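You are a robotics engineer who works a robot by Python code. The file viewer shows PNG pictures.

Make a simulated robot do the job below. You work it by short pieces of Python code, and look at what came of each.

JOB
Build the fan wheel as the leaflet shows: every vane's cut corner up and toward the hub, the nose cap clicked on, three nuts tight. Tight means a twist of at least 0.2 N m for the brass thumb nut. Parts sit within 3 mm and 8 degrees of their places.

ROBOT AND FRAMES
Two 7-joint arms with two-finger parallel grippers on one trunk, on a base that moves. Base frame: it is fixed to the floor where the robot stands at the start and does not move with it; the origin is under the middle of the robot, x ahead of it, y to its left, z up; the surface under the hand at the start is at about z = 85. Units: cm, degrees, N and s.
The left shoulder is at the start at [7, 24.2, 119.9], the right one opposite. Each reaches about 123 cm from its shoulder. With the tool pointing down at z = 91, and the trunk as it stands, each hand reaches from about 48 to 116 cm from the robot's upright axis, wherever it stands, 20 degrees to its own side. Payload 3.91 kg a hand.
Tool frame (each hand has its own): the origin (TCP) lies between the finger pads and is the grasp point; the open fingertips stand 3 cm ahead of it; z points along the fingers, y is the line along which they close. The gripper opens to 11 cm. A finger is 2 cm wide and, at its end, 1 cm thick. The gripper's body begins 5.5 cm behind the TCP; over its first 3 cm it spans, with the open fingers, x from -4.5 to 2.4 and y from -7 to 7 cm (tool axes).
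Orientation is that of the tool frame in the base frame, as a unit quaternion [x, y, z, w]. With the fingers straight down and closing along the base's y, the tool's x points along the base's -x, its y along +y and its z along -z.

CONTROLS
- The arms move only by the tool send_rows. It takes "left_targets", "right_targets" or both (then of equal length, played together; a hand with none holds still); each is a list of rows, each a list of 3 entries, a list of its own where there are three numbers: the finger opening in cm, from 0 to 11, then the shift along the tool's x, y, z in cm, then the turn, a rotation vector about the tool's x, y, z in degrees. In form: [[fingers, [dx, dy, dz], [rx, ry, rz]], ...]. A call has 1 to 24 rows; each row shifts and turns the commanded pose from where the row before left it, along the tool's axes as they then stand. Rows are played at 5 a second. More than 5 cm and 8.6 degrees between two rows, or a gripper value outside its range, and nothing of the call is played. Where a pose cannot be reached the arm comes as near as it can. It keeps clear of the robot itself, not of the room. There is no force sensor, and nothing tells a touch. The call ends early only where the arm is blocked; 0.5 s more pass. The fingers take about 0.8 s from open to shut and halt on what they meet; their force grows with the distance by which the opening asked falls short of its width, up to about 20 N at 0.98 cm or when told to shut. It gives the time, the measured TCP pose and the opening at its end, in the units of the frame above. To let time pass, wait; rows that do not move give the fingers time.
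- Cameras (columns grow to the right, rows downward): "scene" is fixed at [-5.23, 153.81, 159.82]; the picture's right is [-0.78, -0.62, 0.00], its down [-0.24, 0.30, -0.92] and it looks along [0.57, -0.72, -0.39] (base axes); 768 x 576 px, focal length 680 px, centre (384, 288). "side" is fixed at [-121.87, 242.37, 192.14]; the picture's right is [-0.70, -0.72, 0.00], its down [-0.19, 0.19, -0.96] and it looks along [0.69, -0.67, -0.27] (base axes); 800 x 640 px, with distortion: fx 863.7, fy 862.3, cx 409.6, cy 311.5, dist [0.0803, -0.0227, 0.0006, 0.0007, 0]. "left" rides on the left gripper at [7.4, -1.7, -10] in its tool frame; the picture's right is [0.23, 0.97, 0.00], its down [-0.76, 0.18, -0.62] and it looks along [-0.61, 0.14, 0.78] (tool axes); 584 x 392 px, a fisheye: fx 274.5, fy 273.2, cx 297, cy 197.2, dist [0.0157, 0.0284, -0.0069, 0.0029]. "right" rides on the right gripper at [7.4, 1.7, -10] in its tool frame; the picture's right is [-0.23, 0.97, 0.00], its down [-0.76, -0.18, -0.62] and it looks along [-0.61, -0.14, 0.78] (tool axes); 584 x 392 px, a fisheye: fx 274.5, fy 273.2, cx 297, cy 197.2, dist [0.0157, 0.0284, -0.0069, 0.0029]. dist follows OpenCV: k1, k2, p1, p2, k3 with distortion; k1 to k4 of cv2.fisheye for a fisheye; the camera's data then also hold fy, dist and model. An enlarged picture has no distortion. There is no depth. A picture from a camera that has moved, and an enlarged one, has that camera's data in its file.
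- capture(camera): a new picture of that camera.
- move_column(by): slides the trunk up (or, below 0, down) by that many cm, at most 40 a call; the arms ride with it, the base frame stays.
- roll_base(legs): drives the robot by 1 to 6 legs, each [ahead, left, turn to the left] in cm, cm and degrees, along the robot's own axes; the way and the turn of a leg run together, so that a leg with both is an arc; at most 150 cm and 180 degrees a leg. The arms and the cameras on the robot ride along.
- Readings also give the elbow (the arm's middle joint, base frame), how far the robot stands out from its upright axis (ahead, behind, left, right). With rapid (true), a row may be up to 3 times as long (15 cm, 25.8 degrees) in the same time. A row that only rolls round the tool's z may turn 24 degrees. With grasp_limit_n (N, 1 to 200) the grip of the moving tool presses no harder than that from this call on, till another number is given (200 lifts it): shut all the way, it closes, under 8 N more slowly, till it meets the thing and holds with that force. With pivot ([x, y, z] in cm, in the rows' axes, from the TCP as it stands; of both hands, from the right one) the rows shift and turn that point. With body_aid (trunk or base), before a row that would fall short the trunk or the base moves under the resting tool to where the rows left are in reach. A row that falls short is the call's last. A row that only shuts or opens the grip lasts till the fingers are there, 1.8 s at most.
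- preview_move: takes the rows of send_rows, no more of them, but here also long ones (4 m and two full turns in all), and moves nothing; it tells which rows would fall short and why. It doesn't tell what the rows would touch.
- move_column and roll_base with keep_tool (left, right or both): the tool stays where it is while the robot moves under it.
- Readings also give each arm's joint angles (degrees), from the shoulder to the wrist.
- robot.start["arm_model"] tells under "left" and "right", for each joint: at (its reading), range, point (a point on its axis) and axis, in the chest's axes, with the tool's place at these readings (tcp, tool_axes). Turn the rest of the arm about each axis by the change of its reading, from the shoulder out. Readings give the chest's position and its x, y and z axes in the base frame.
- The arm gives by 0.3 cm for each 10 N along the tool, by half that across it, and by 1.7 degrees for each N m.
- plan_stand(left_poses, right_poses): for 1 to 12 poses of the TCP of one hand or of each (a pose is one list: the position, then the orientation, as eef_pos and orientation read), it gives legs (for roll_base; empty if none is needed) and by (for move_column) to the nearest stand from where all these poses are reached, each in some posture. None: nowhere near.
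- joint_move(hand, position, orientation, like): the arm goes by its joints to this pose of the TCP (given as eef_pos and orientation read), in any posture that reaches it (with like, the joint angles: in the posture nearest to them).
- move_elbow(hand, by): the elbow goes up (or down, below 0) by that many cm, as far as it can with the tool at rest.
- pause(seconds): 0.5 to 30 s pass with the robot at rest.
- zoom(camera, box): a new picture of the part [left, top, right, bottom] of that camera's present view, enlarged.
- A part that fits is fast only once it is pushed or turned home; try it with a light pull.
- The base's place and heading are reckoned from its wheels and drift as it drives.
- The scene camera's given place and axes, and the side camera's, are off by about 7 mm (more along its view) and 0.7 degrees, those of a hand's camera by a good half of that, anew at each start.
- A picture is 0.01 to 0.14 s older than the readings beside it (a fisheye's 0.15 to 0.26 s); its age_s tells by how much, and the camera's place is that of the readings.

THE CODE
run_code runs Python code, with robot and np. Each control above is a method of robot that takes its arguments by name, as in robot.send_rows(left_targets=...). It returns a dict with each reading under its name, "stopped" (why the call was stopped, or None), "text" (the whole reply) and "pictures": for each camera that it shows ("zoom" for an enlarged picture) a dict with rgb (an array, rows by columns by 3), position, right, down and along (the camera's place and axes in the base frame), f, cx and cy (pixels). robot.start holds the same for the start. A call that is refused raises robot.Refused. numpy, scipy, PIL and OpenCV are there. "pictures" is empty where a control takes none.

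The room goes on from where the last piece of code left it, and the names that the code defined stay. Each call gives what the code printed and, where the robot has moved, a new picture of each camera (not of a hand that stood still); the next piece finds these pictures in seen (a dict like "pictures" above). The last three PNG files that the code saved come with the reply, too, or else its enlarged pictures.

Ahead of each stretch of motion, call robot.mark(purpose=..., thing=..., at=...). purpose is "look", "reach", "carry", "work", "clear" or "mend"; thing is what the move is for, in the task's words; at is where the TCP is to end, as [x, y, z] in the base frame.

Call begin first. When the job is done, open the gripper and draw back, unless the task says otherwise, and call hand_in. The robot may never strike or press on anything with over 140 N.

Request:
begin()

```text
The code runs in /workdir/runs/start0.
t: 0.0
left_eef_pos: [53.14, 61.66, 123.54]
left_orientation: [-0.001, 1.0, 0.0, -0.001]
left_grip_width: 11.01
left_joint angles: [29.2, 92.9, -4.0, 114.3, 103.2, -111.5, 26.1]
left_elbow: [8.66, 78.56, 123.58]
right_eef_pos: [73.81, -3.75, 120.13]
right_orientation: [0.0, 1.0, -0.001, -0.001]
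right_grip_width: 10.99
right_joint angles: [87.1, 27.9, -64.2, 101.5, -88.0, 114.2, -106.7]
right_elbow: [56.36, -46.54, 118.93]
trunk travel left (down, up): [-64.4, 29.6]
robot x, y, heading: [0.06, -0.11, 0.0]
stands out: [79.6, 27.0, 86.8, 55.3]
chest position: [0.93, 0.43, 119.87]
chest axes: [[1.0, 0.0, -0.0079], [0.0, 1.0, -0.0035], [0.0079, 0.0035, 1.0]]
at 0 s; pictures: scene, right, left, side
```

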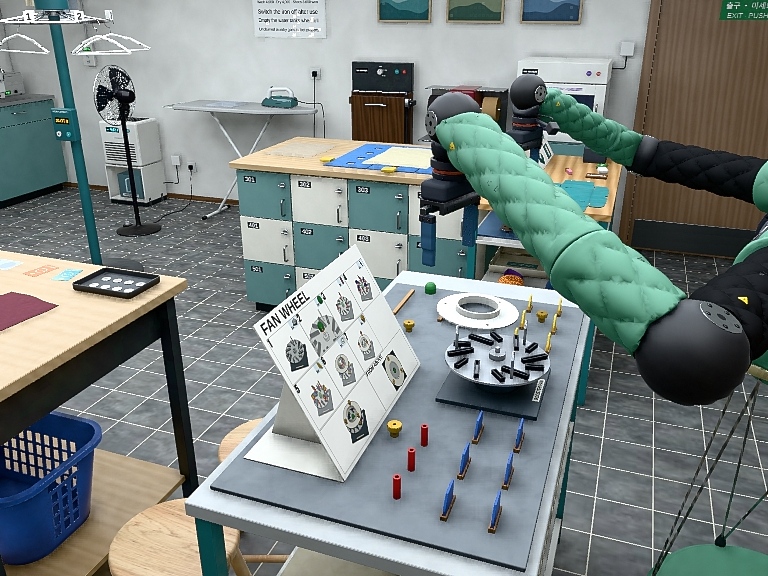

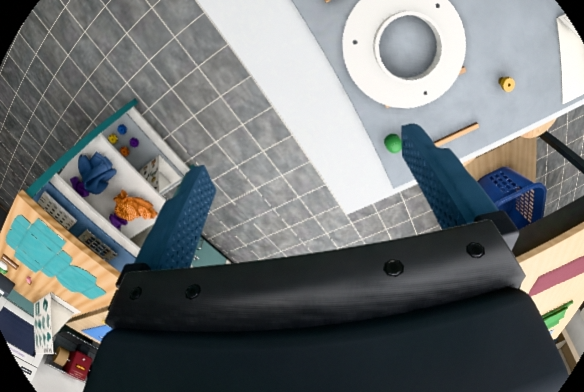

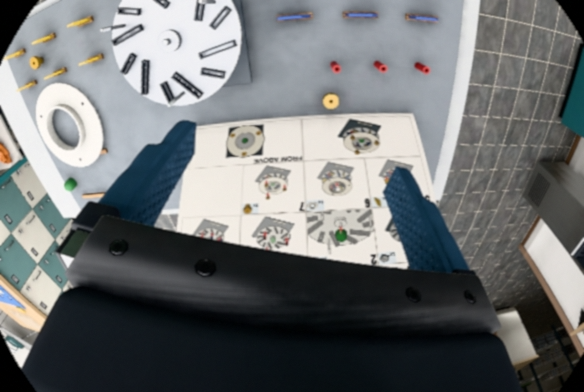

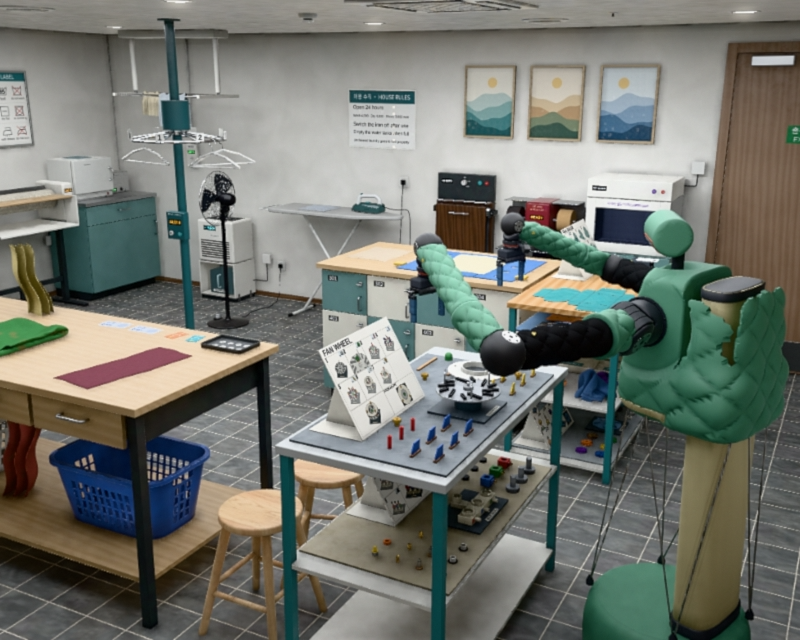

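```python
from PIL import Image
import cv2, os
print(os.getcwd())
def Z(cam, box, name):
    r = robot.zoom(camera=cam, box=box)
    p = r['pictures']['zoom']
    Image.fromarray(p['rgb']).save(name)
    return p
z1=Z('scene',[250,235,430,485],'z1.png')
print({k:v for k,v in z1.items() if k!='rgb'}, z1['rgb'].shape)
z2=Z('scene',[410,270,580,420],'z2.png')
z3=Z('scene',[370,395,550,545],'z3.png')
print(robot.start.keys())
print({c:{k:v for k,v in p.items() if k!='rgb'} for c,p in robot.start['pictures'].items()})
print(robot.start['arm_model'])
```

```text
/workdir/runs/start0
{'position': array([ -5.23, 153.81, 159.82]), 'right': array([-0.7838, -0.621 ,  0.    ]), 'down': array([-0.2394,  0.3021, -0.9227]), 'along': array([ 0.573 , -0.7232, -0.3855]), 'f': 1567.0, 'cx': 485.4, 'cy': 122.1, 'age_s': 0.105} (576, 768, 3)
dict_keys(['stopped', 'text', 't', 'left_eef_pos', 'left_orientation', 'left_grip_width', 'left_joint angles', 'left_elbow', 'right_eef_pos', 'right_orientation', 'right_grip_width', 'right_joint angles', 'right_elbow', 'trunk travel left (down, up)', 'robot x, y, heading', 'stands out', 'chest position', 'chest axes', 'pictures', 'arm_model'])
{'scene': {'position': array([ -5.23, 153.81, 159.82]), 'right': array([-0.7838, -0.621 ,  0.    ]), 'down': array([-0.2394,  0.3021, -0.9227]), 'along': array([ 0.573 , -0.7232, -0.3855]), 'f': 680.1, 'cx': 384.0, 'cy': 288.0, 'age_s': 0.105}, 'right': {'position': array([ 66.47,  -1.85, 130.21]), 'right': array([ 0.2257,  0.9742, -0.0024]), 'down': array([ 0.7634, -0.1753,  0.6217]), 'along': array([ 0.6052, -0.1422, -0.7832]), 'f': 274.5, 'cx': 297.0, 'cy': 197.2, 'fy': 273.2, 'dist': array([ 0.0157,  0.0284, -0.0069,  0.0029]), 'model': 'fisheye', 'age_s': 0.226}, 'left': {'position': array([ 45.68,  59.99, 133.36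]), 'right': array([-0.2299,  0.9732, -0.0014]), 'down': array([0.7632, 0.1812, 0.6204]), 'along': array([ 0.604 ,  0.1415, -0.7844]), 'f': 274.5, 'cx': 297.0, 'cy': 197.2, 'fy': 273.2, 'dist': array([ 0.0157,  0.0284, -0.0069,  0.0029]), 'model': 'fisheye', 'age_s': 0.153}, 'side': {'position': array([-121.87,  242.37,  192.14]), 'right': array([-0.6972, -0.7169,  0.    ]), 'down': array([-0.1911,  0.1858, -0.9638]), 'along': array([ 0.691 , -0.672 , -0.2665]), 'f': 863.7, 'cx': 409.6, 'cy': 311.5, 'fy': 862.3, 'dist': array([ 0.0803, -0.0227,  0.0006,  0.0007,  0.    ]), 'model': 'radial', 'age_s': 0.068}}
{'left': {'at': [29.24, 92.91, -4.03, 114.32, 103.19, -111.47, 26.07], 'range': [[-66.0, 170.0], [-23.0, 147.0], [-147.0, 147.0], [2.0, 144.0], [-164.0, 164.0], [-115.0, 115.0], [-172.0, 172.0]], 'point': [[6.05, 15.16, 0.18], [6.05, 23.82, 0.21], [5.64, 40.03, 0.98], [8.04, 77.83, 4.39], [22.61, 74.68, 11.21], [50.85, 60.78, 23.94], [50.92, 60.81, 18.44]], 'axis': [[0.0, -1.0, -0.0035], [0.8687, -0.0017, 0.4953], [0.0252, -0.9985, -0.0477], [0.4324, 0.0539, -0.9], [-0.8317, 0.4093, -0.3751], [-0.4377, -0.8991, -0.0106], [-0.0134, -0.0053, 0.9999]], 'slides': [False, False, False, False, False, False, False], 'tcp': [51.1, 60.88, 4.94], 'tool_axes': [[-0.9999, -0.0019, -0.0134], [-0.002, 1.0, 0.0052], [0.0134, 0.0053, -0.9999]]}, 'right': {'at': [87.08, 27.94, -64.21, 101.51, -87.98, 114.21, -106.66], 'range': [[-66.0, 170.0], [-23.0, 147.0], [-147.0, 147.0], [2.0, 144.0], [-164.0, 164.0], [-115.0, 115.0], [-172.0, 172.0]], 'point': [[6.05, -16.01, 0.07], [6.05, -24.67, 0.04], [20.37, -32.27, -0.61], [55.42, -47.06, -0.56], [63.04, -34.25, 6.3], [71.7, -4.67, 20.51], [71.78, -4.64, 15.01]], 'axis': [[0.0, -1.0, -0.0035], [-0.0431, 0.0035, -0.9991], [0.8826, -0.4684,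 -0.0398], [-0.1648, -0.3876, 0.907], [0.2553, 0.8714, 0.4188], [-0.9579, 0.2867, -0.0127], [0.0149, 0.0057, -0.9999]], 'slides': [False, False, False, False, False, False, False], 'tcp': [71.98, -4.56, 1.52], 'tool_axes': [[-0.9999, 0.0, -0.0149], [-0.0001, 1.0, 0.0057], [0.0149, 0.0057, -0.9999]]}}
at 0 s; pictures: z1.png, z2.png, z3.png
```

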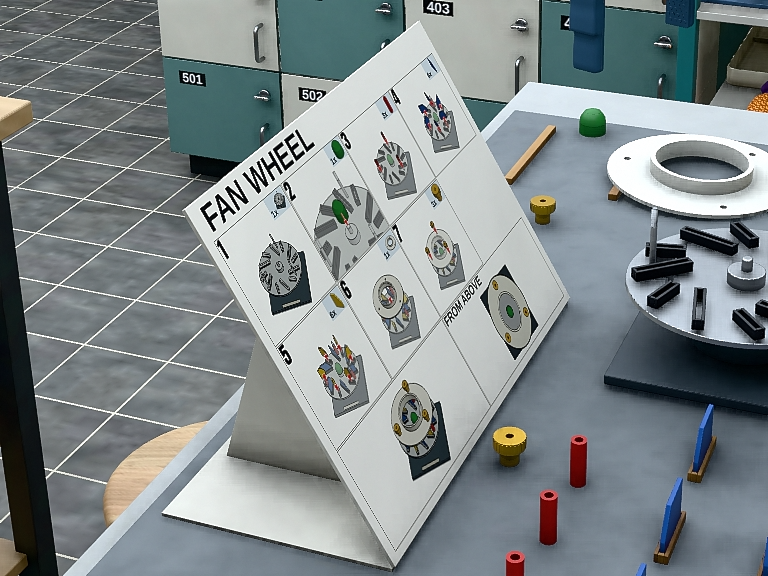

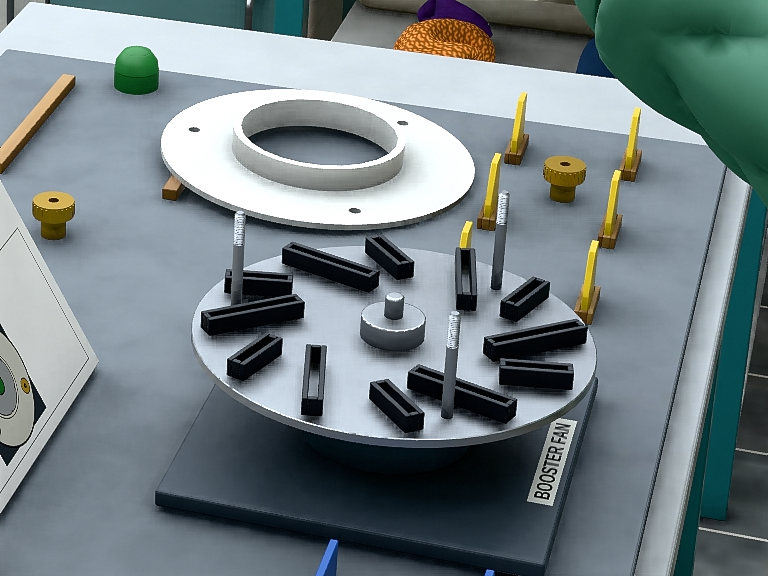

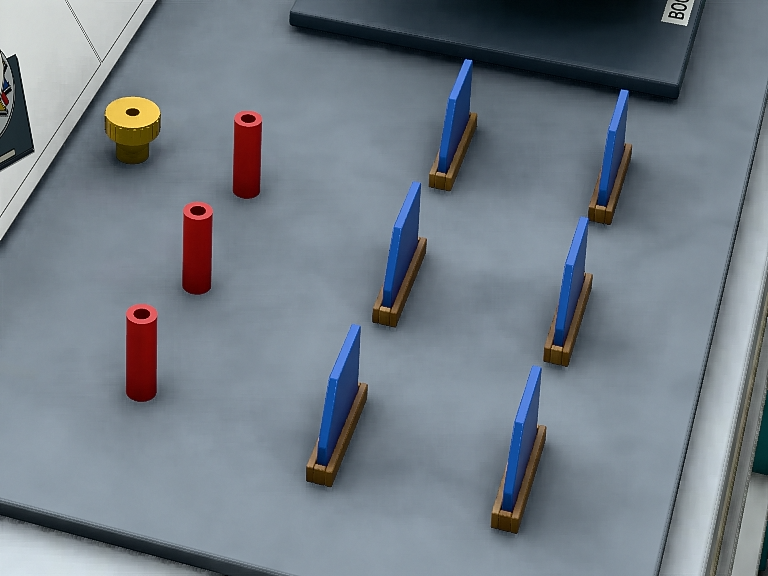

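```python
z=Z('scene',[265,275,365,375],'z1.png')
z=Z('scene',[320,250,420,350],'z2.png')
z=Z('scene',[300,330,420,450],'z3.png')
```

```text
at 0 s; pictures: z1.png, z2.png, z3.png
```

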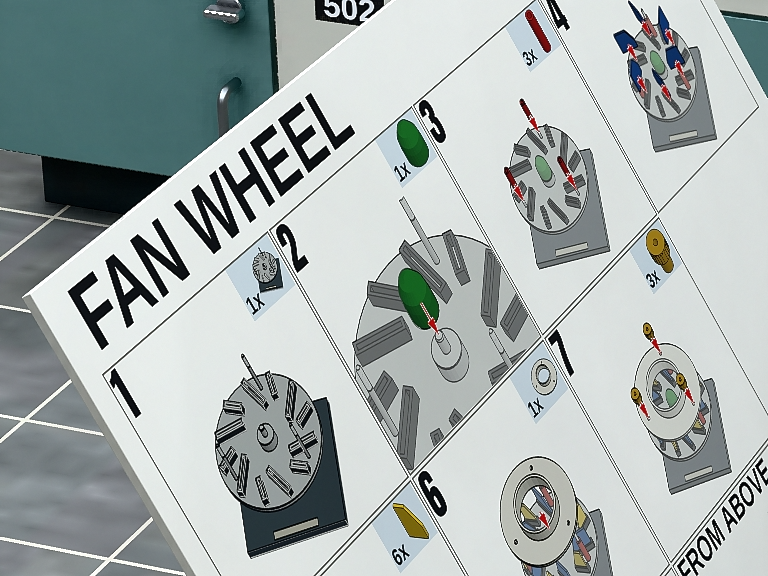

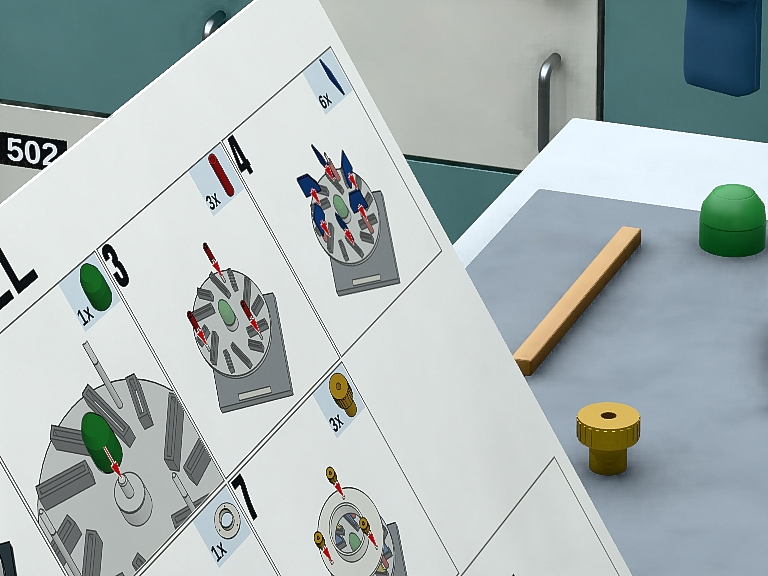

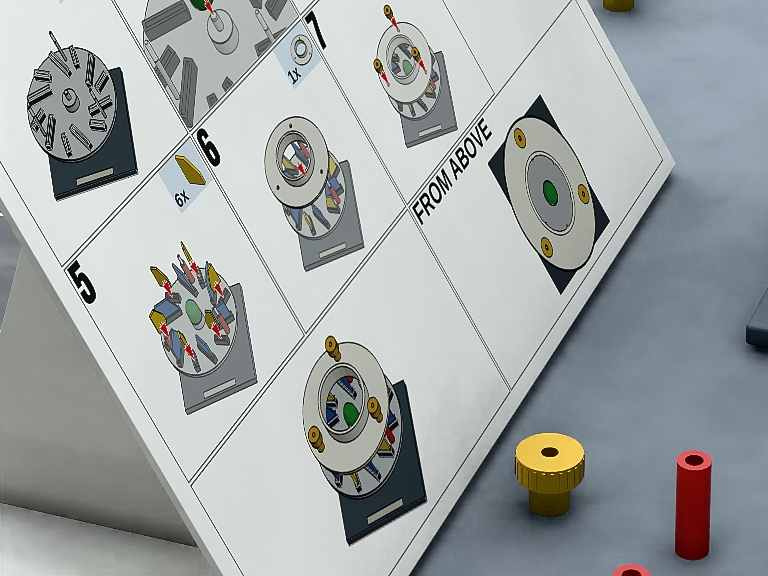

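```python
z=Z('left',[180,100,440,270],'z1.png')
print({k:v for k,v in z.items() if k!='rgb'})
z=Z('left',[100,0,260,120],'z2.png')
z=Z('left',[260,0,460,120],'z3.png')
```

```text
{'position': array([ 45.68,  59.99, 133.36]), 'right': array([-0.2299,  0.9732, -0.0014]), 'down': array([0.7632, 0.1812, 0.6204]), 'along': array([ 0.604 ,  0.1415, -0.7844]), 'f': 547.2, 'cx': 258.1, 'cy': 321.4, 'age_s': 0.153}
at 0 s; pictures: z1.png, z2.png, z3.png
```

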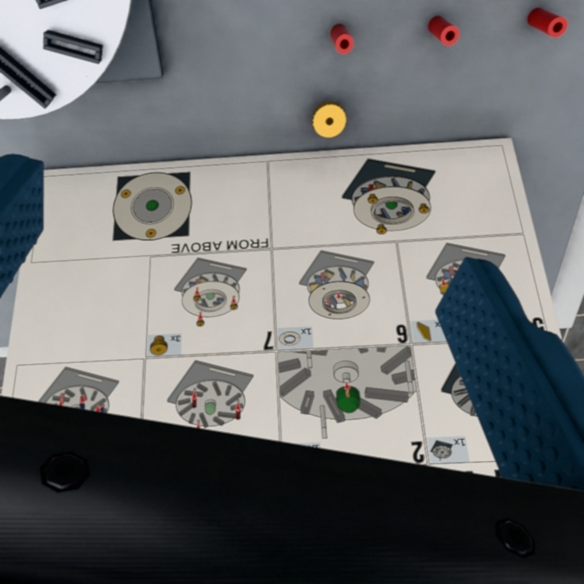

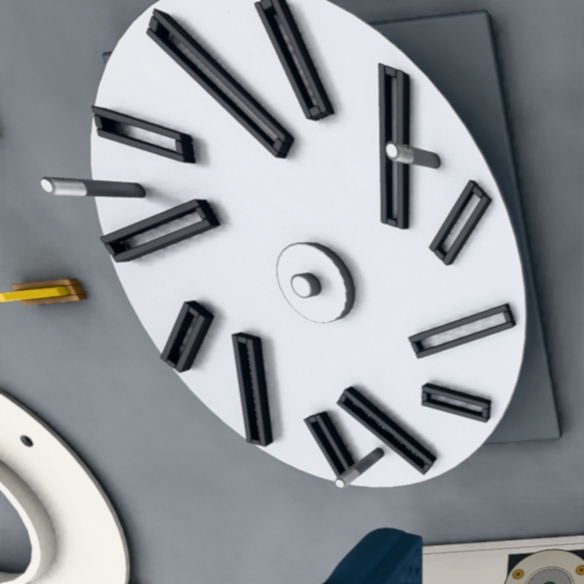

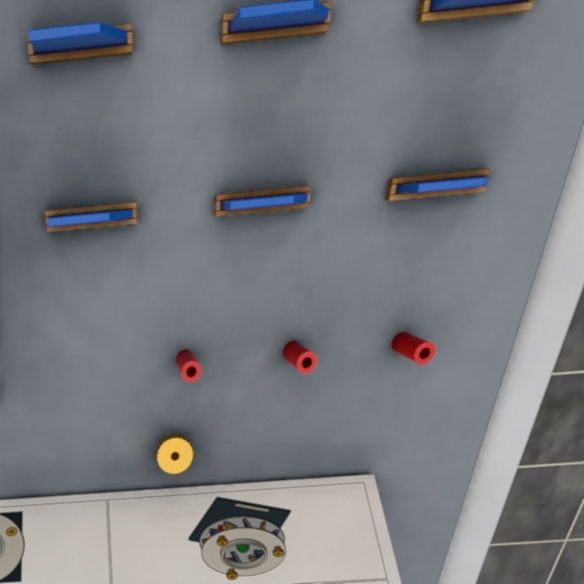

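```python
z=Z('scene',[348,265,388,310],'z1.png')
z=Z('scene',[302,372,347,422],'z2.png')
z=Z('scene',[335,395,380,445],'z3.png')
```

```text
at 0 s; pictures: z1.png, z2.png, z3.png
```

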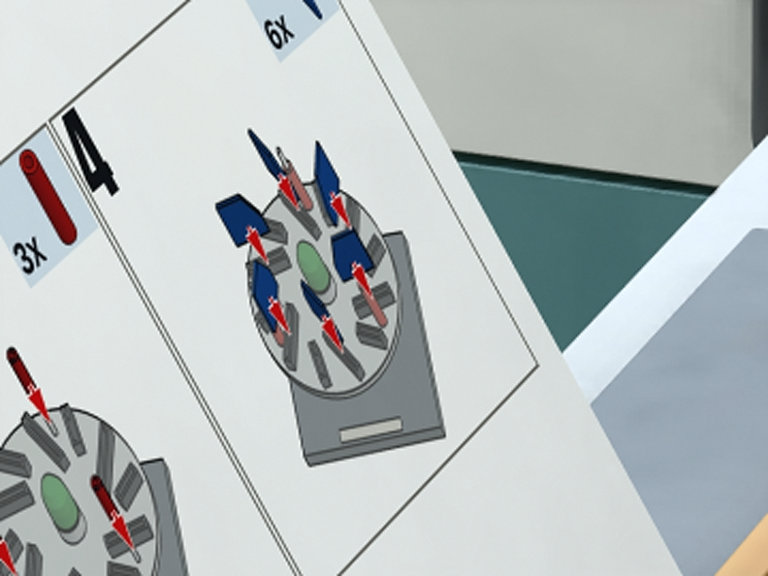

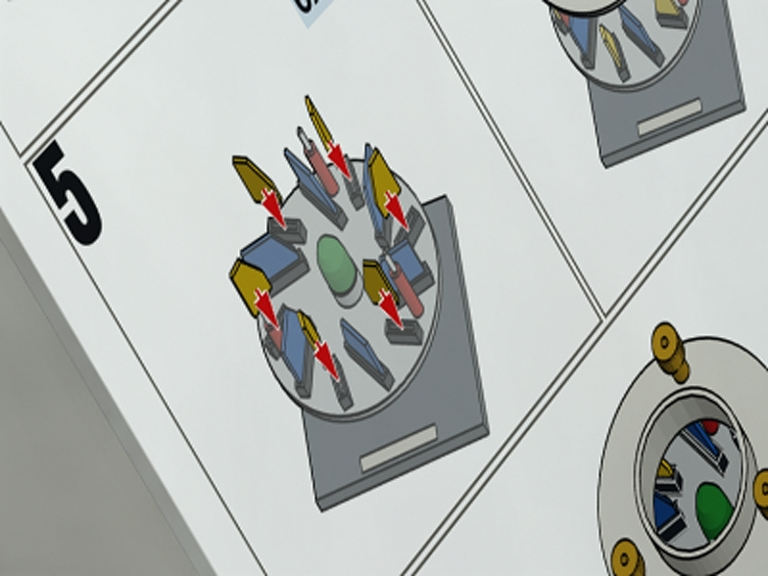

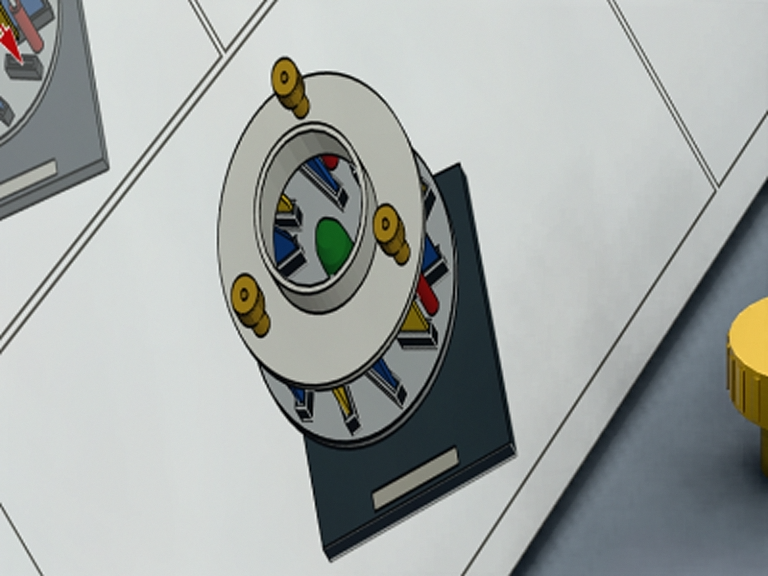

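```python
z=Z('side',[380,400,480,475],'z1.png')
z=Z('side',[410,340,545,420],'z2.png')
z=Z('right',[320,0,530,170],'z3.png')
```

```text
at 0 s; pictures: z1.png, z2.png, z3.png
```

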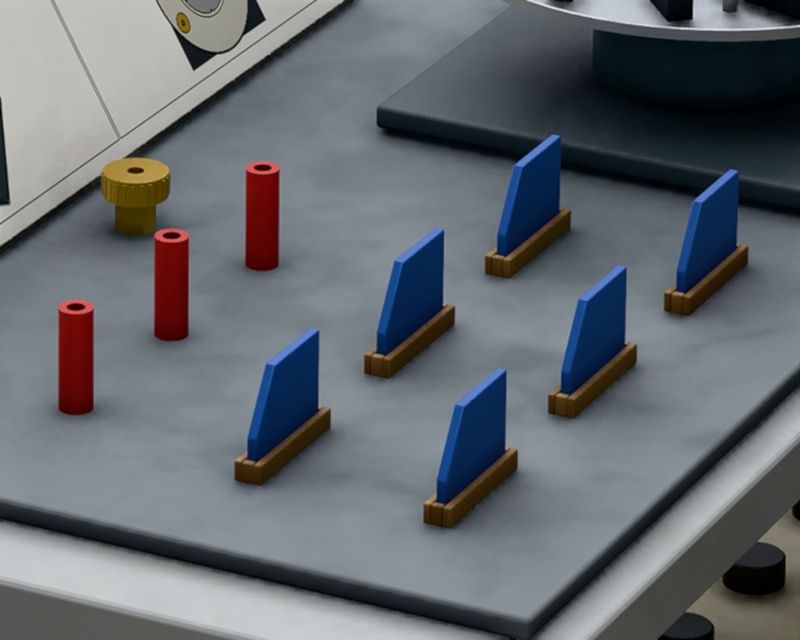

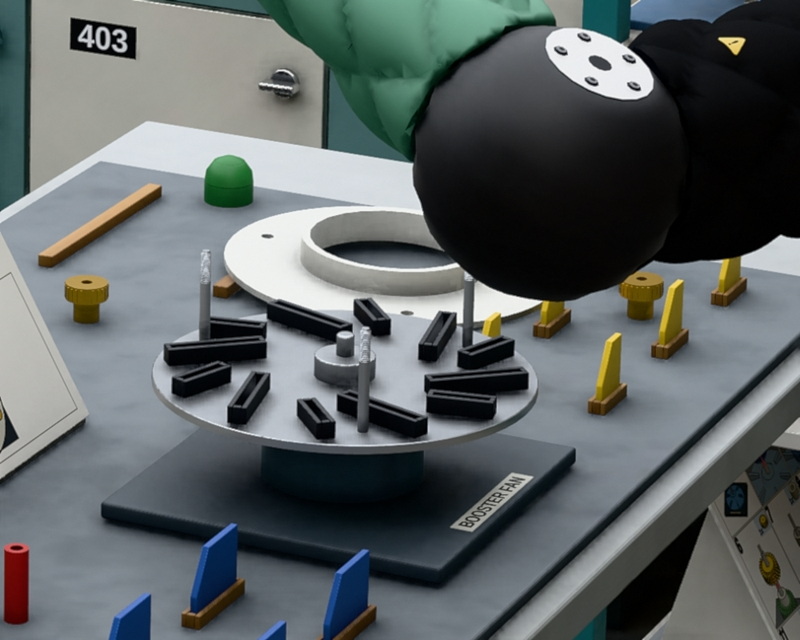

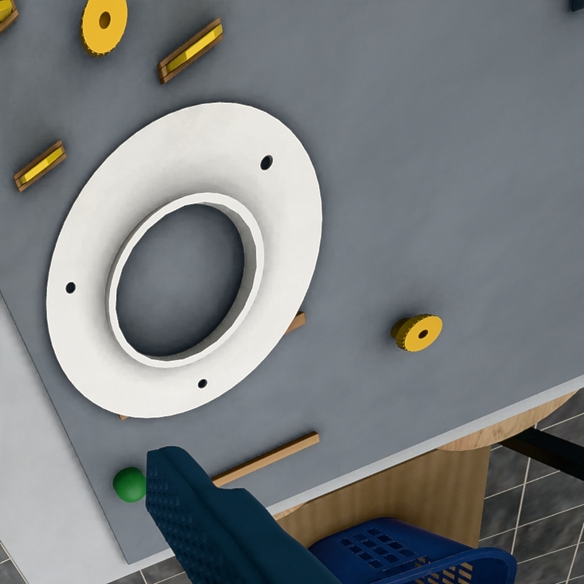

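```python
import numpy as np, cv2, pickle, time
from PIL import Image, ImageDraw
from scipy.spatial.transform import Rotation as Rot
from scipy.optimize import least_squares
np.set_printoptions(precision=3, suppress=True, linewidth=160)
def camR(p):
    R=np.array([p['right'],p['down'],p['along']],float).T
    U,S,Vt=np.linalg.svd(R); return U@Vt
def proj(p,P):
    P=np.atleast_2d(np.array(P,float)); q=(P-p['position'])@camR(p)
    m=p.get('model',None)
    fy=p.get('fy',p['f'])
    if m=='fisheye':
        r=np.hypot(q[:,0],q[:,1]); th=np.arctan2(r,q[:,2]); k=p['dist']
        td=th*(1+k[0]*th**2+k[1]*th**4+k[2]*th**6+k[3]*th**8)
        s=td/np.maximum(r,1e-9)
        return np.c_[p['f']*q[:,0]*s+p['cx'],fy*q[:,1]*s+p['cy']]
    x=q[:,0]/q[:,2]; y=q[:,1]/q[:,2]
    if m=='radial':
        k1,k2,p1,p2,k3=p['dist']; r2=x*x+y*y; d=1+k1*r2+k2*r2**2+k3*r2**3
        x,y=x*d+2*p1*x*y+p2*(r2+2*x*x), y*d+p1*(r2+2*y*y)+2*p2*x*y
    return np.c_[p['f']*x+p['cx'],fy*y+p['cy']]
def ray(p,uv):
    uv=np.atleast_2d(np.array(uv,float)); fy=p.get('fy',p['f']); m=p.get('model',None)
    x=(uv[:,0]-p['cx'])/p['f']; y=(uv[:,1]-p['cy'])/fy
    if m=='fisheye':
        td=np.hypot(x,y); th=td.copy(); k=p['dist']
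        for i in range(20):
            f=th*(1+k[0]*th**2+k[1]*th**4+k[2]*th**6+k[3]*th**8)-td
            df=1+3*k[0]*th**2+5*k[1]*th**4+7*k[2]*th**6+9*k[3]*th**8
            th-=f/df
        s=np.sin(th)/np.maximum(td,1e-9); d=np.c_[x*s,y*s,np.cos(th)]
    else:
        if m=='radial':
            K=np.array([[p['f'],0,p['cx']],[0,fy,p['cy']],[0,0,1]])
            n=cv2.undistortPoints(uv.reshape(-1,1,2),K,np.array(p['dist'])).reshape(-1,2); x,y=n[:,0],n[:,1]
        d=np.c_[x,y,np.ones_like(x)]; d/=np.linalg.norm(d,axis=1)[:,None]
    return d@camR(p).T
def onz(p,uv,z):
    d=ray(p,uv); t=(z-p['position'][2])/d[:,2]; return p['position']+d*t[:,None]
def tri(obs):
    A=np.zeros((3,3)); b=np.zeros(3)
    for p,uv in obs:
        d=ray(p,uv)[0]; M=np.eye(3)-np.outer(d,d); A+=M; b+=M@p['position']
    X=np.linalg.solve(A,b)
    return X,[float(np.linalg.norm(np.cross(ray(p,uv)[0],X-p['position']))) for p,uv in obs]
S0=robot.start['pictures']
ZS={}
def ZZ(cam,box,key,save=None):
    r=robot.zoom(camera=cam,box=[int(round(b)) for b in box]); p=r['pictures']['zoom']; p['cam']=cam; ZS[key]=p
    if save: Image.fromarray(p['rgb']).save(save)
    return p
a=ZZ('scene',[435,310,563,406],'sc_wheel','z1.png')
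b=ZZ('side',[425,365,525,445],'si_wheel','z2.png')
c=ZZ('left',[105,0,245,110],'l_wheel','z3.png')
for p in (a,b,c): print(p['f'],p['cx'],p['cy'],p['rgb'].shape)
```

```text
4080.7 -306.0 -132.0 (576, 768, 3)
6915.1 -122.7 -428.1 (640, 800, 3)
714.9 725.4 785.5 (584, 584, 3)
at 0 s; pictures: z1.png, z2.png, z3.png
```

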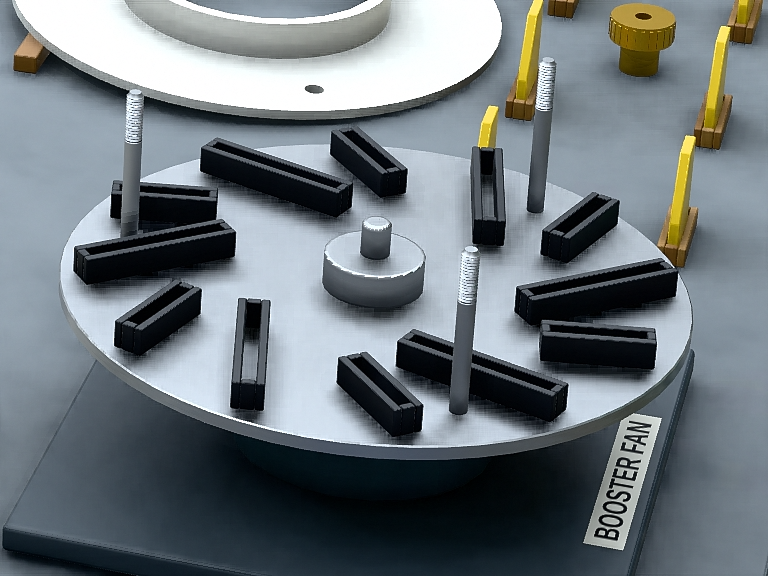

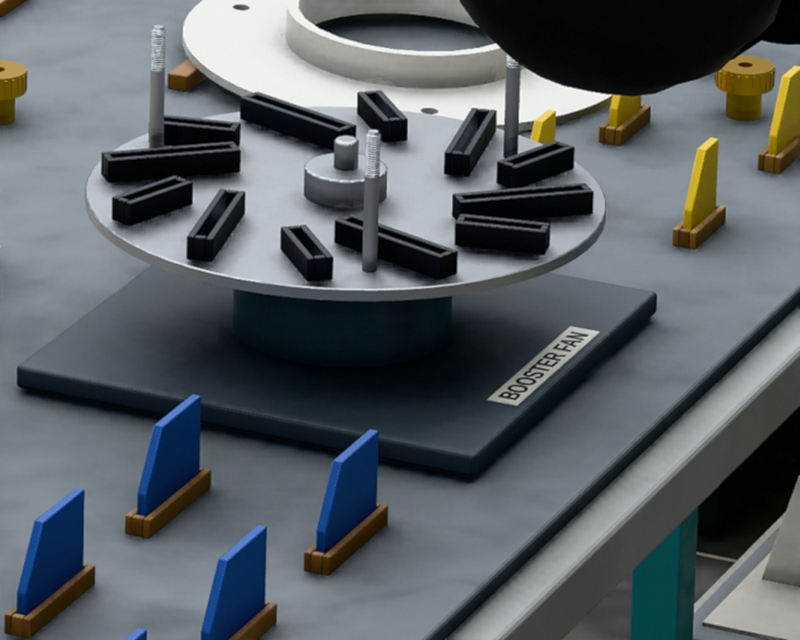

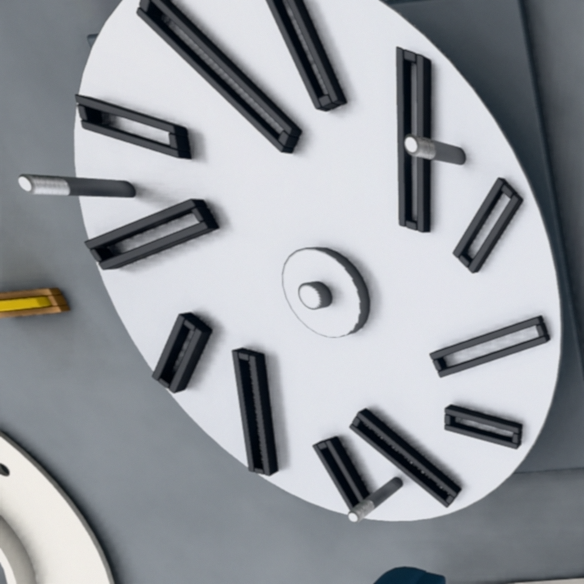

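```python
a,b,c=ZS['sc_wheel'],ZS['si_wheel'],ZS['l_wheel']
print('hub',tri([(a,(376,222)),(b,(346,140)),(c,(311,295))]))
print('A',tri([(a,(135,93)),(b,(158,27)),(c,(353,516))]))
print('C',tri([(a,(471,249)),(b,(373,131)),(c,(411,145))]))
print('B',tri([(a,(547,60)),(c,(25,182))]))
print('Cbase',tri([(a,(459,410)),(b,(370,268)),(c,(459,155))]))
print('Bbase',tri([(a,(536,208)),(c,(128,189))]))
a=ZZ('scene',[420,265,548,345],'sc_ring','z1.png')
b=ZZ('left',[20,60,130,200],'l_ring','z2.png')
c=ZZ('right',[335,0,480,160],'r_ring','z3.png')
```

```text
hub (array([52.971, 43.902, 95.715]), [0.35777083362632334, 1.451484260316967, 1.1019402157284655])
A (array([61.301, 46.095, 98.793]), [0.36486361502813786, 1.5080039289257265, 1.165504017449754])
C (array([46.799, 49.341, 99.055]), [0.42128538848486663, 1.3847345397495556, 0.9871560616960696])
B (array([50.757, 35.056, 99.276]), [0.3271650963840286, 0.3271650963840014])
Cbase (array([46.765, 49.35 , 93.273]), [0.43367237955884336, 1.4001363576512367, 0.9941948519962164])
Bbase (array([50.794, 34.906, 93.421]), [0.2777199683801344, 0.27771996838013874])
at 0 s; pictures: z1.png, z2.png, z3.png
```

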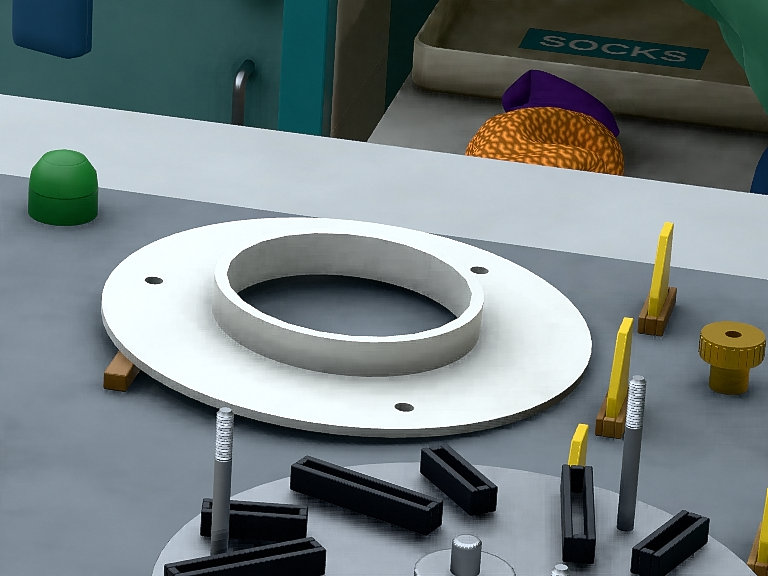

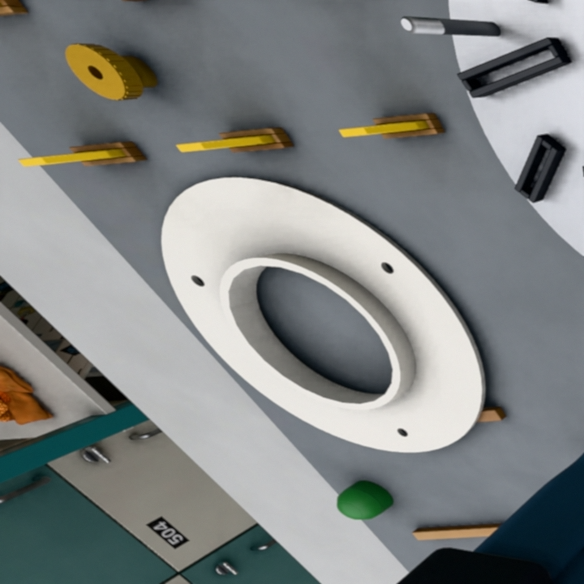

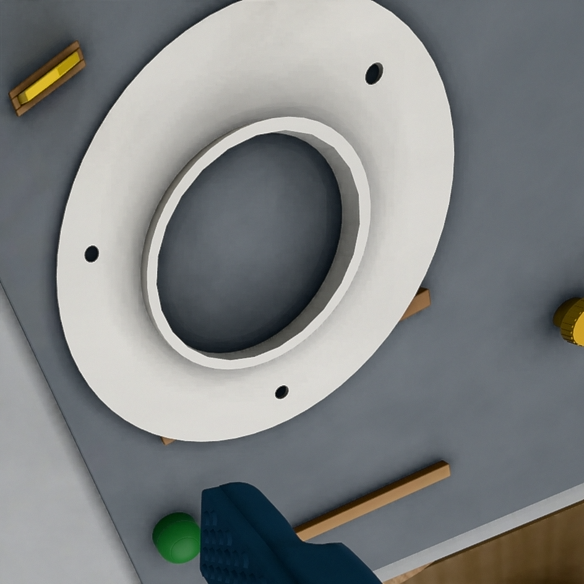

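```python
a,b,c=ZS['sc_ring'],ZS['l_ring'],ZS['r_ring']
for n,o in dict(H1=[(154,280),(403,432),(282,392)],H2=[(404,407),(388,268),(374,73)],H3=[(480,270),(198,281),(91,254)]).items():
    print(n,tri(list(zip((a,b,c),o))), tri(list(zip((b,c),o[1:]))))
a=ZZ('scene',[495,285,575,360],'sc_yel','z1.png')
b=ZZ('left',[0,10,115,90],'l_yel','z2.png')
c=ZZ('side',[475,360,535,408],'si_yel','z3.png')
```

```text
H1 (array([82.466, 16.333, 87.458]), [0.5551665850956589, 0.6766554944313025, 0.12538896392969529]) (array([82.161, 16.205, 87.528]), [0.38912259694823415, 0.38912259694823254])
H2 (array([68.166, 19.59 , 86.898]), [0.4217816503177395, 0.5441901088268459, 0.12797924134075148]) (array([67.979, 19.493, 86.869]), [0.3338894238934653, 0.33388942389343534])
H3 (array([72.522,  5.564, 86.904]), [0.4669720253492224, 0.6427531209942601, 0.18542957162503398]) (array([72.334,  5.459, 86.766]), [0.4088930323829587, 0.4088930323829877])
at 0 s; pictures: z1.png, z2.png, z3.png
```

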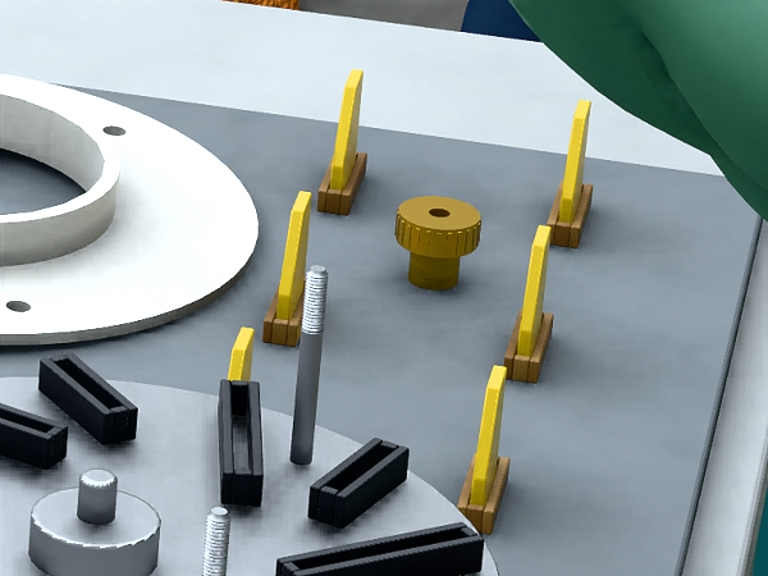

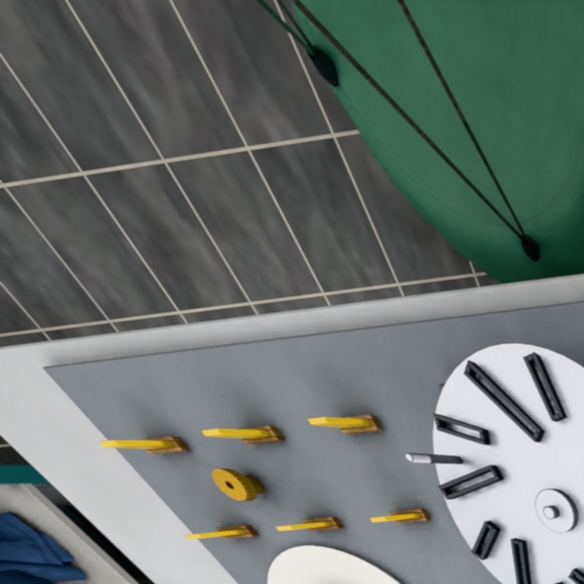

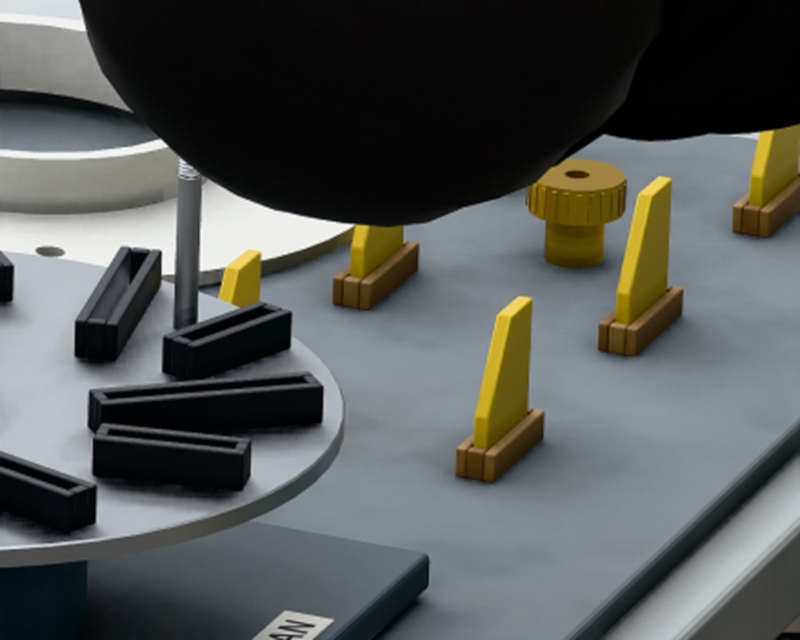

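```python
def ortho(pics,z,x0,x1,y0,y1,res):
    # picture: up = +x, left = +y
    xs=np.arange(x1,x0,-res); ys=np.arange(y1,y0,-res)
    X,Y=np.meshgrid(xs,ys,indexing='ij'); P=np.c_[X.ravel(),Y.ravel(),np.full(X.size,z)]
    out=np.zeros(X.shape+(3,),np.uint8); best=np.full(X.shape,-1.0)
    for p in pics:
        uv=proj(p,P).astype(np.float32); h,w=p['rgb'].shape[:2]
        u=uv[:,0].reshape(X.shape); v=uv[:,1].reshape(X.shape)
        front=((P-p['position'])@np.array(p['along'])>0).reshape(X.shape)
        m=np.minimum(np.minimum(u,w-1-u),np.minimum(v,h-1-v)); m[~front]=-1
        im=cv2.remap(p['rgb'],u,v,cv2.INTER_CUBIC)
        sc=np.where(m>0,m+(1000 if 'model' not in p else 0),-1)
        k=sc>best; out[k]=im[k]; best[k]=sc[k]
    return out
def grid(im,x0,x1,y0,y1,res,step=10):
    I=Image.fromarray(im); d=ImageDraw.Draw(I)
    for x in np.arange(np.ceil(x0/step)*step,x1,step):
        v=(x1-x)/res; d.line([0,v,im.shape[1],v],fill=(255,0,255)); d.text((2,v+1),'x%g'%x,fill=(255,0,255))
    for y in np.arange(np.ceil(y0/step)*step,y1,step):
        u=(y1-y)/res; d.line([u,0,u,im.shape[0]],fill=(255,0,255)); d.text((u+2,2),'y%g'%y,fill=(255,0,255))
    return I
tiles=[]
for u in range(0,480,80):
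    for v in range(0,160,80):
        tiles.append(ZZ('left',[u,v,u+97,v+97],'t'))
L0tiles=tiles
im=ortho(tiles+[S0['left']],86.3,15,100,-5,100,0.1)
grid(im,15,100,-5,100,0.1).save('z1.png')
im=ortho(tiles,94.2,41,65,32,56,0.025)
grid(im,41,65,32,56,0.025,5).save('z2.png')
```

```text
at 0 s; pictures: z1.png, z2.png
```

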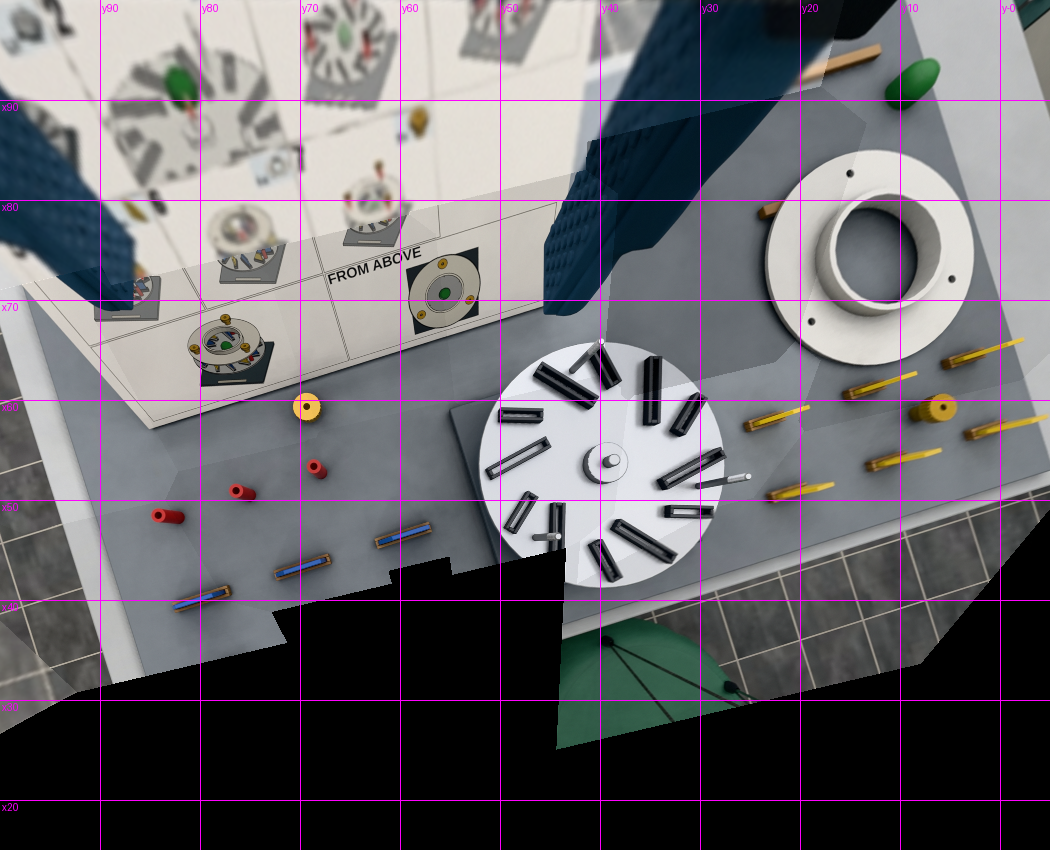

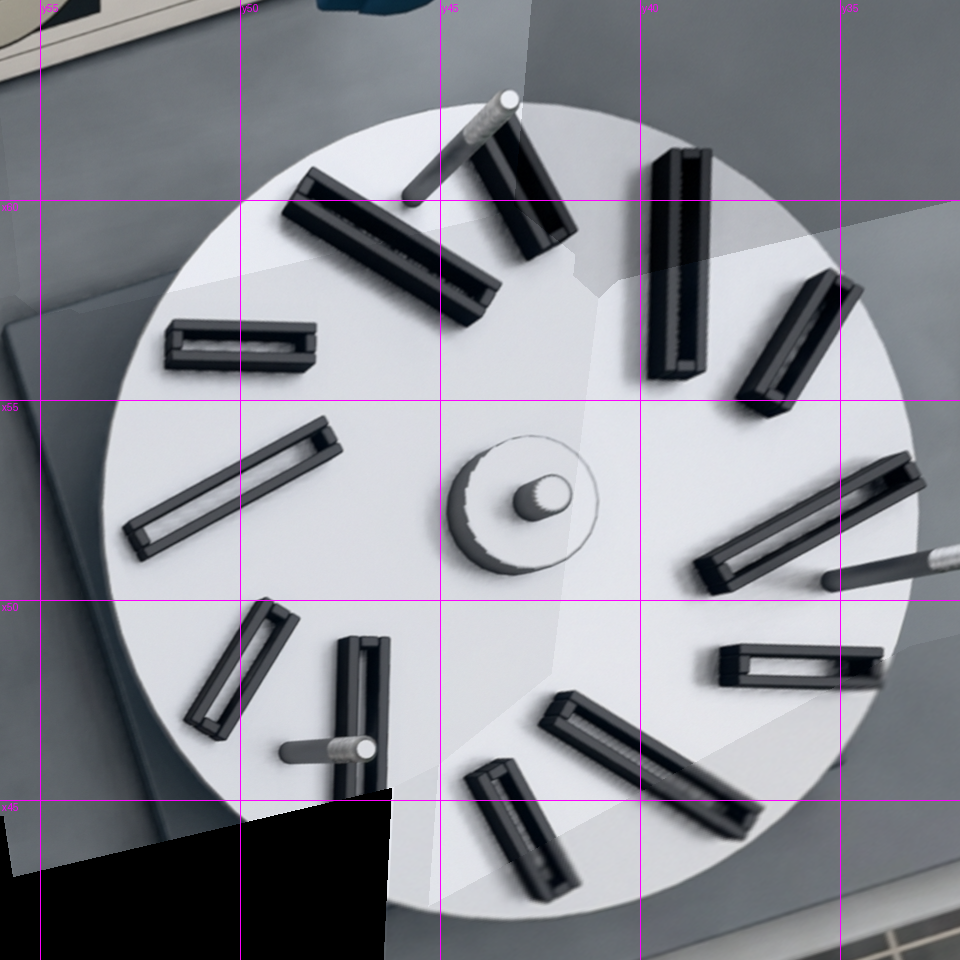

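```python
CUR={c:S0[c] for c in S0}   # present full view of each camera
def zoom_at(cam,P,full=None,w=None,uv=None):
    p=CUR[cam] if full is None else full
    if uv is None: uv=proj(p,P)[0]
    H,W=p['rgb'].shape[:2]
    if cam in('left','right'): bw=bh=(w or 60)
    else:
        bw=w or W/6; bh=bw*H/W
    x0=min(max(uv[0]-bw/2,0),W-bw); y0=min(max(uv[1]-bh/2,0),H-bh)
    r=robot.zoom(camera=cam,box=[int(round(x0)),int(round(y0)),int(round(x0+bw)),int(round(y0+bh))])
    q=r['pictures']['zoom']; q['cam']=cam
    return q
def crop(p,uv,half,scale,marks=(),label=''):
    u0=int(round(uv[0]))-half; v0=int(round(uv[1]))-half
    I=Image.fromarray(p['rgb']).crop((u0,v0,u0+2*half,v0+2*half)).resize((int(2*half*scale),int(2*half*scale)),Image.BICUBIC)
    d=ImageDraw.Draw(I)
    for m in marks:
        x=(m[0]-u0+0.5)*scale; y=(m[1]-v0+0.5)*scale
        d.line([x-4,y,x+4,y],fill=(0,255,255)); d.line([x,y-4,x,y+4],fill=(0,255,255))
    d.text((2,2),label+' %d,%d'%(u0,v0),fill=(255,0,255))
    return I
def sheet(ims,cols,name):
    w=max(i.size[0] for i in ims); h=max(i.size[1] for i in ims); rows=(len(ims)+cols-1)//cols
    S=Image.new('RGB',(w*cols,h*rows))
    for k,i in enumerate(ims): S.paste(i,((k%cols)*w,(k//cols)*h))
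    S.save(name)
# seed pixels in the full pictures
seed={
 'N1':dict(scene=(395,421.3),side=(397,421),left=(331,101)),
 'S1':dict(scene=(424.5,425),side=(413,420.5),left=(337,68)),
 'S2':dict(scene=(412,448),side=(401.5,429),left=(383,67)),
 'S3':dict(scene=(397,474),side=(389.5,438),left=(427,69)),
 'N2':dict(scene=(542,311.5),side=(518,373),left=(35,62)),
 'N3':dict(scene=(409,321),side=(424.5,374.5),right=(508,85)),
 'H1':dict(scene=(445.5,305),side=(455,366),left=(80,155),right=(405,91)),
 'H2':dict(scene=(487,326),side=(478.5,379),left=(88,112),right=(437,6)),
 'H3':dict(scene=(500,303),left=(42,120),right=(355,42)),
 'A':dict(scene=(457.5,325.5),side=(444.7,368.4),left=(172,101)),
 'B':dict(scene=(526,320),left=(100,31)),
 'C':dict(scene=(513.5,351.5),side=(471.6,381.4),left=(206,0)),
 'hub':dict(scene=(497.6,347),side=(468,382.5),left=(169,40)),
}
ZP={}; ims=[]
for n,o in seed.items():
    for cam in ('scene','side','left','right'):
        if cam in o:
            q=zoom_at(cam,None,uv=np.array(o[cam]),w=(80 if cam in('left','right') else None))
            d=ray(S0[cam],o[cam])[0]; uv=proj(q,q['position']+50*d)[0]
            ZP[n,cam]=(q,uv); ims.append(crop(q,uv,40,2,[uv],n+' '+cam))
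sheet(ims,8,'z1.png'); print(len(ims))
print({k:round(v[0]['f']) for k,v in ZP.items()})
```

```text
40
{('N1', 'scene'): 4081, ('N1', 'side'): 5161, ('N1', 'left'): 1689, ('S1', 'scene'): 4081, ('S1', 'side'): 5161, ('S1', 'left'): 1507, ('S2', 'scene'): 4081, ('S2', 'side'): 5199, ('S2', 'left'): 1388, ('S3', 'scene'): 4081, ('S3', 'side'): 5202, ('S3', 'left'): 1268, ('N2', 'scene'): 4081, ('N2', 'side'): 5177, ('N2', 'left'): 345, ('N3', 'scene'): 4081, ('N3', 'side'): 5167, ('N3', 'right'): 856, ('H1', 'scene'): 4081, ('H1', 'side'): 5164, ('H1', 'left'): 986, ('H1', 'right'): 1457, ('H2', 'scene'): 4081, ('H2', 'side'): 5206, ('H2', 'left'): 936, ('H2', 'right'): 1072, ('H3', 'scene'): 4081, ('H3', 'left'): 696, ('H3', 'right'): 1316, ('A', 'scene'): 4081, ('A', 'side'): 5167, ('A', 'left'): 1397, ('B', 'scene'): 4081, ('B', 'left'): 803, ('C', 'scene'): 4081, ('C', 'side'): 5167, ('C', 'left'): 1218, ('hub', 'scene'): 4081, ('hub', 'side'): 5167, ('hub', 'left'): 1110}
at 0 s; pictures: z1.png
```

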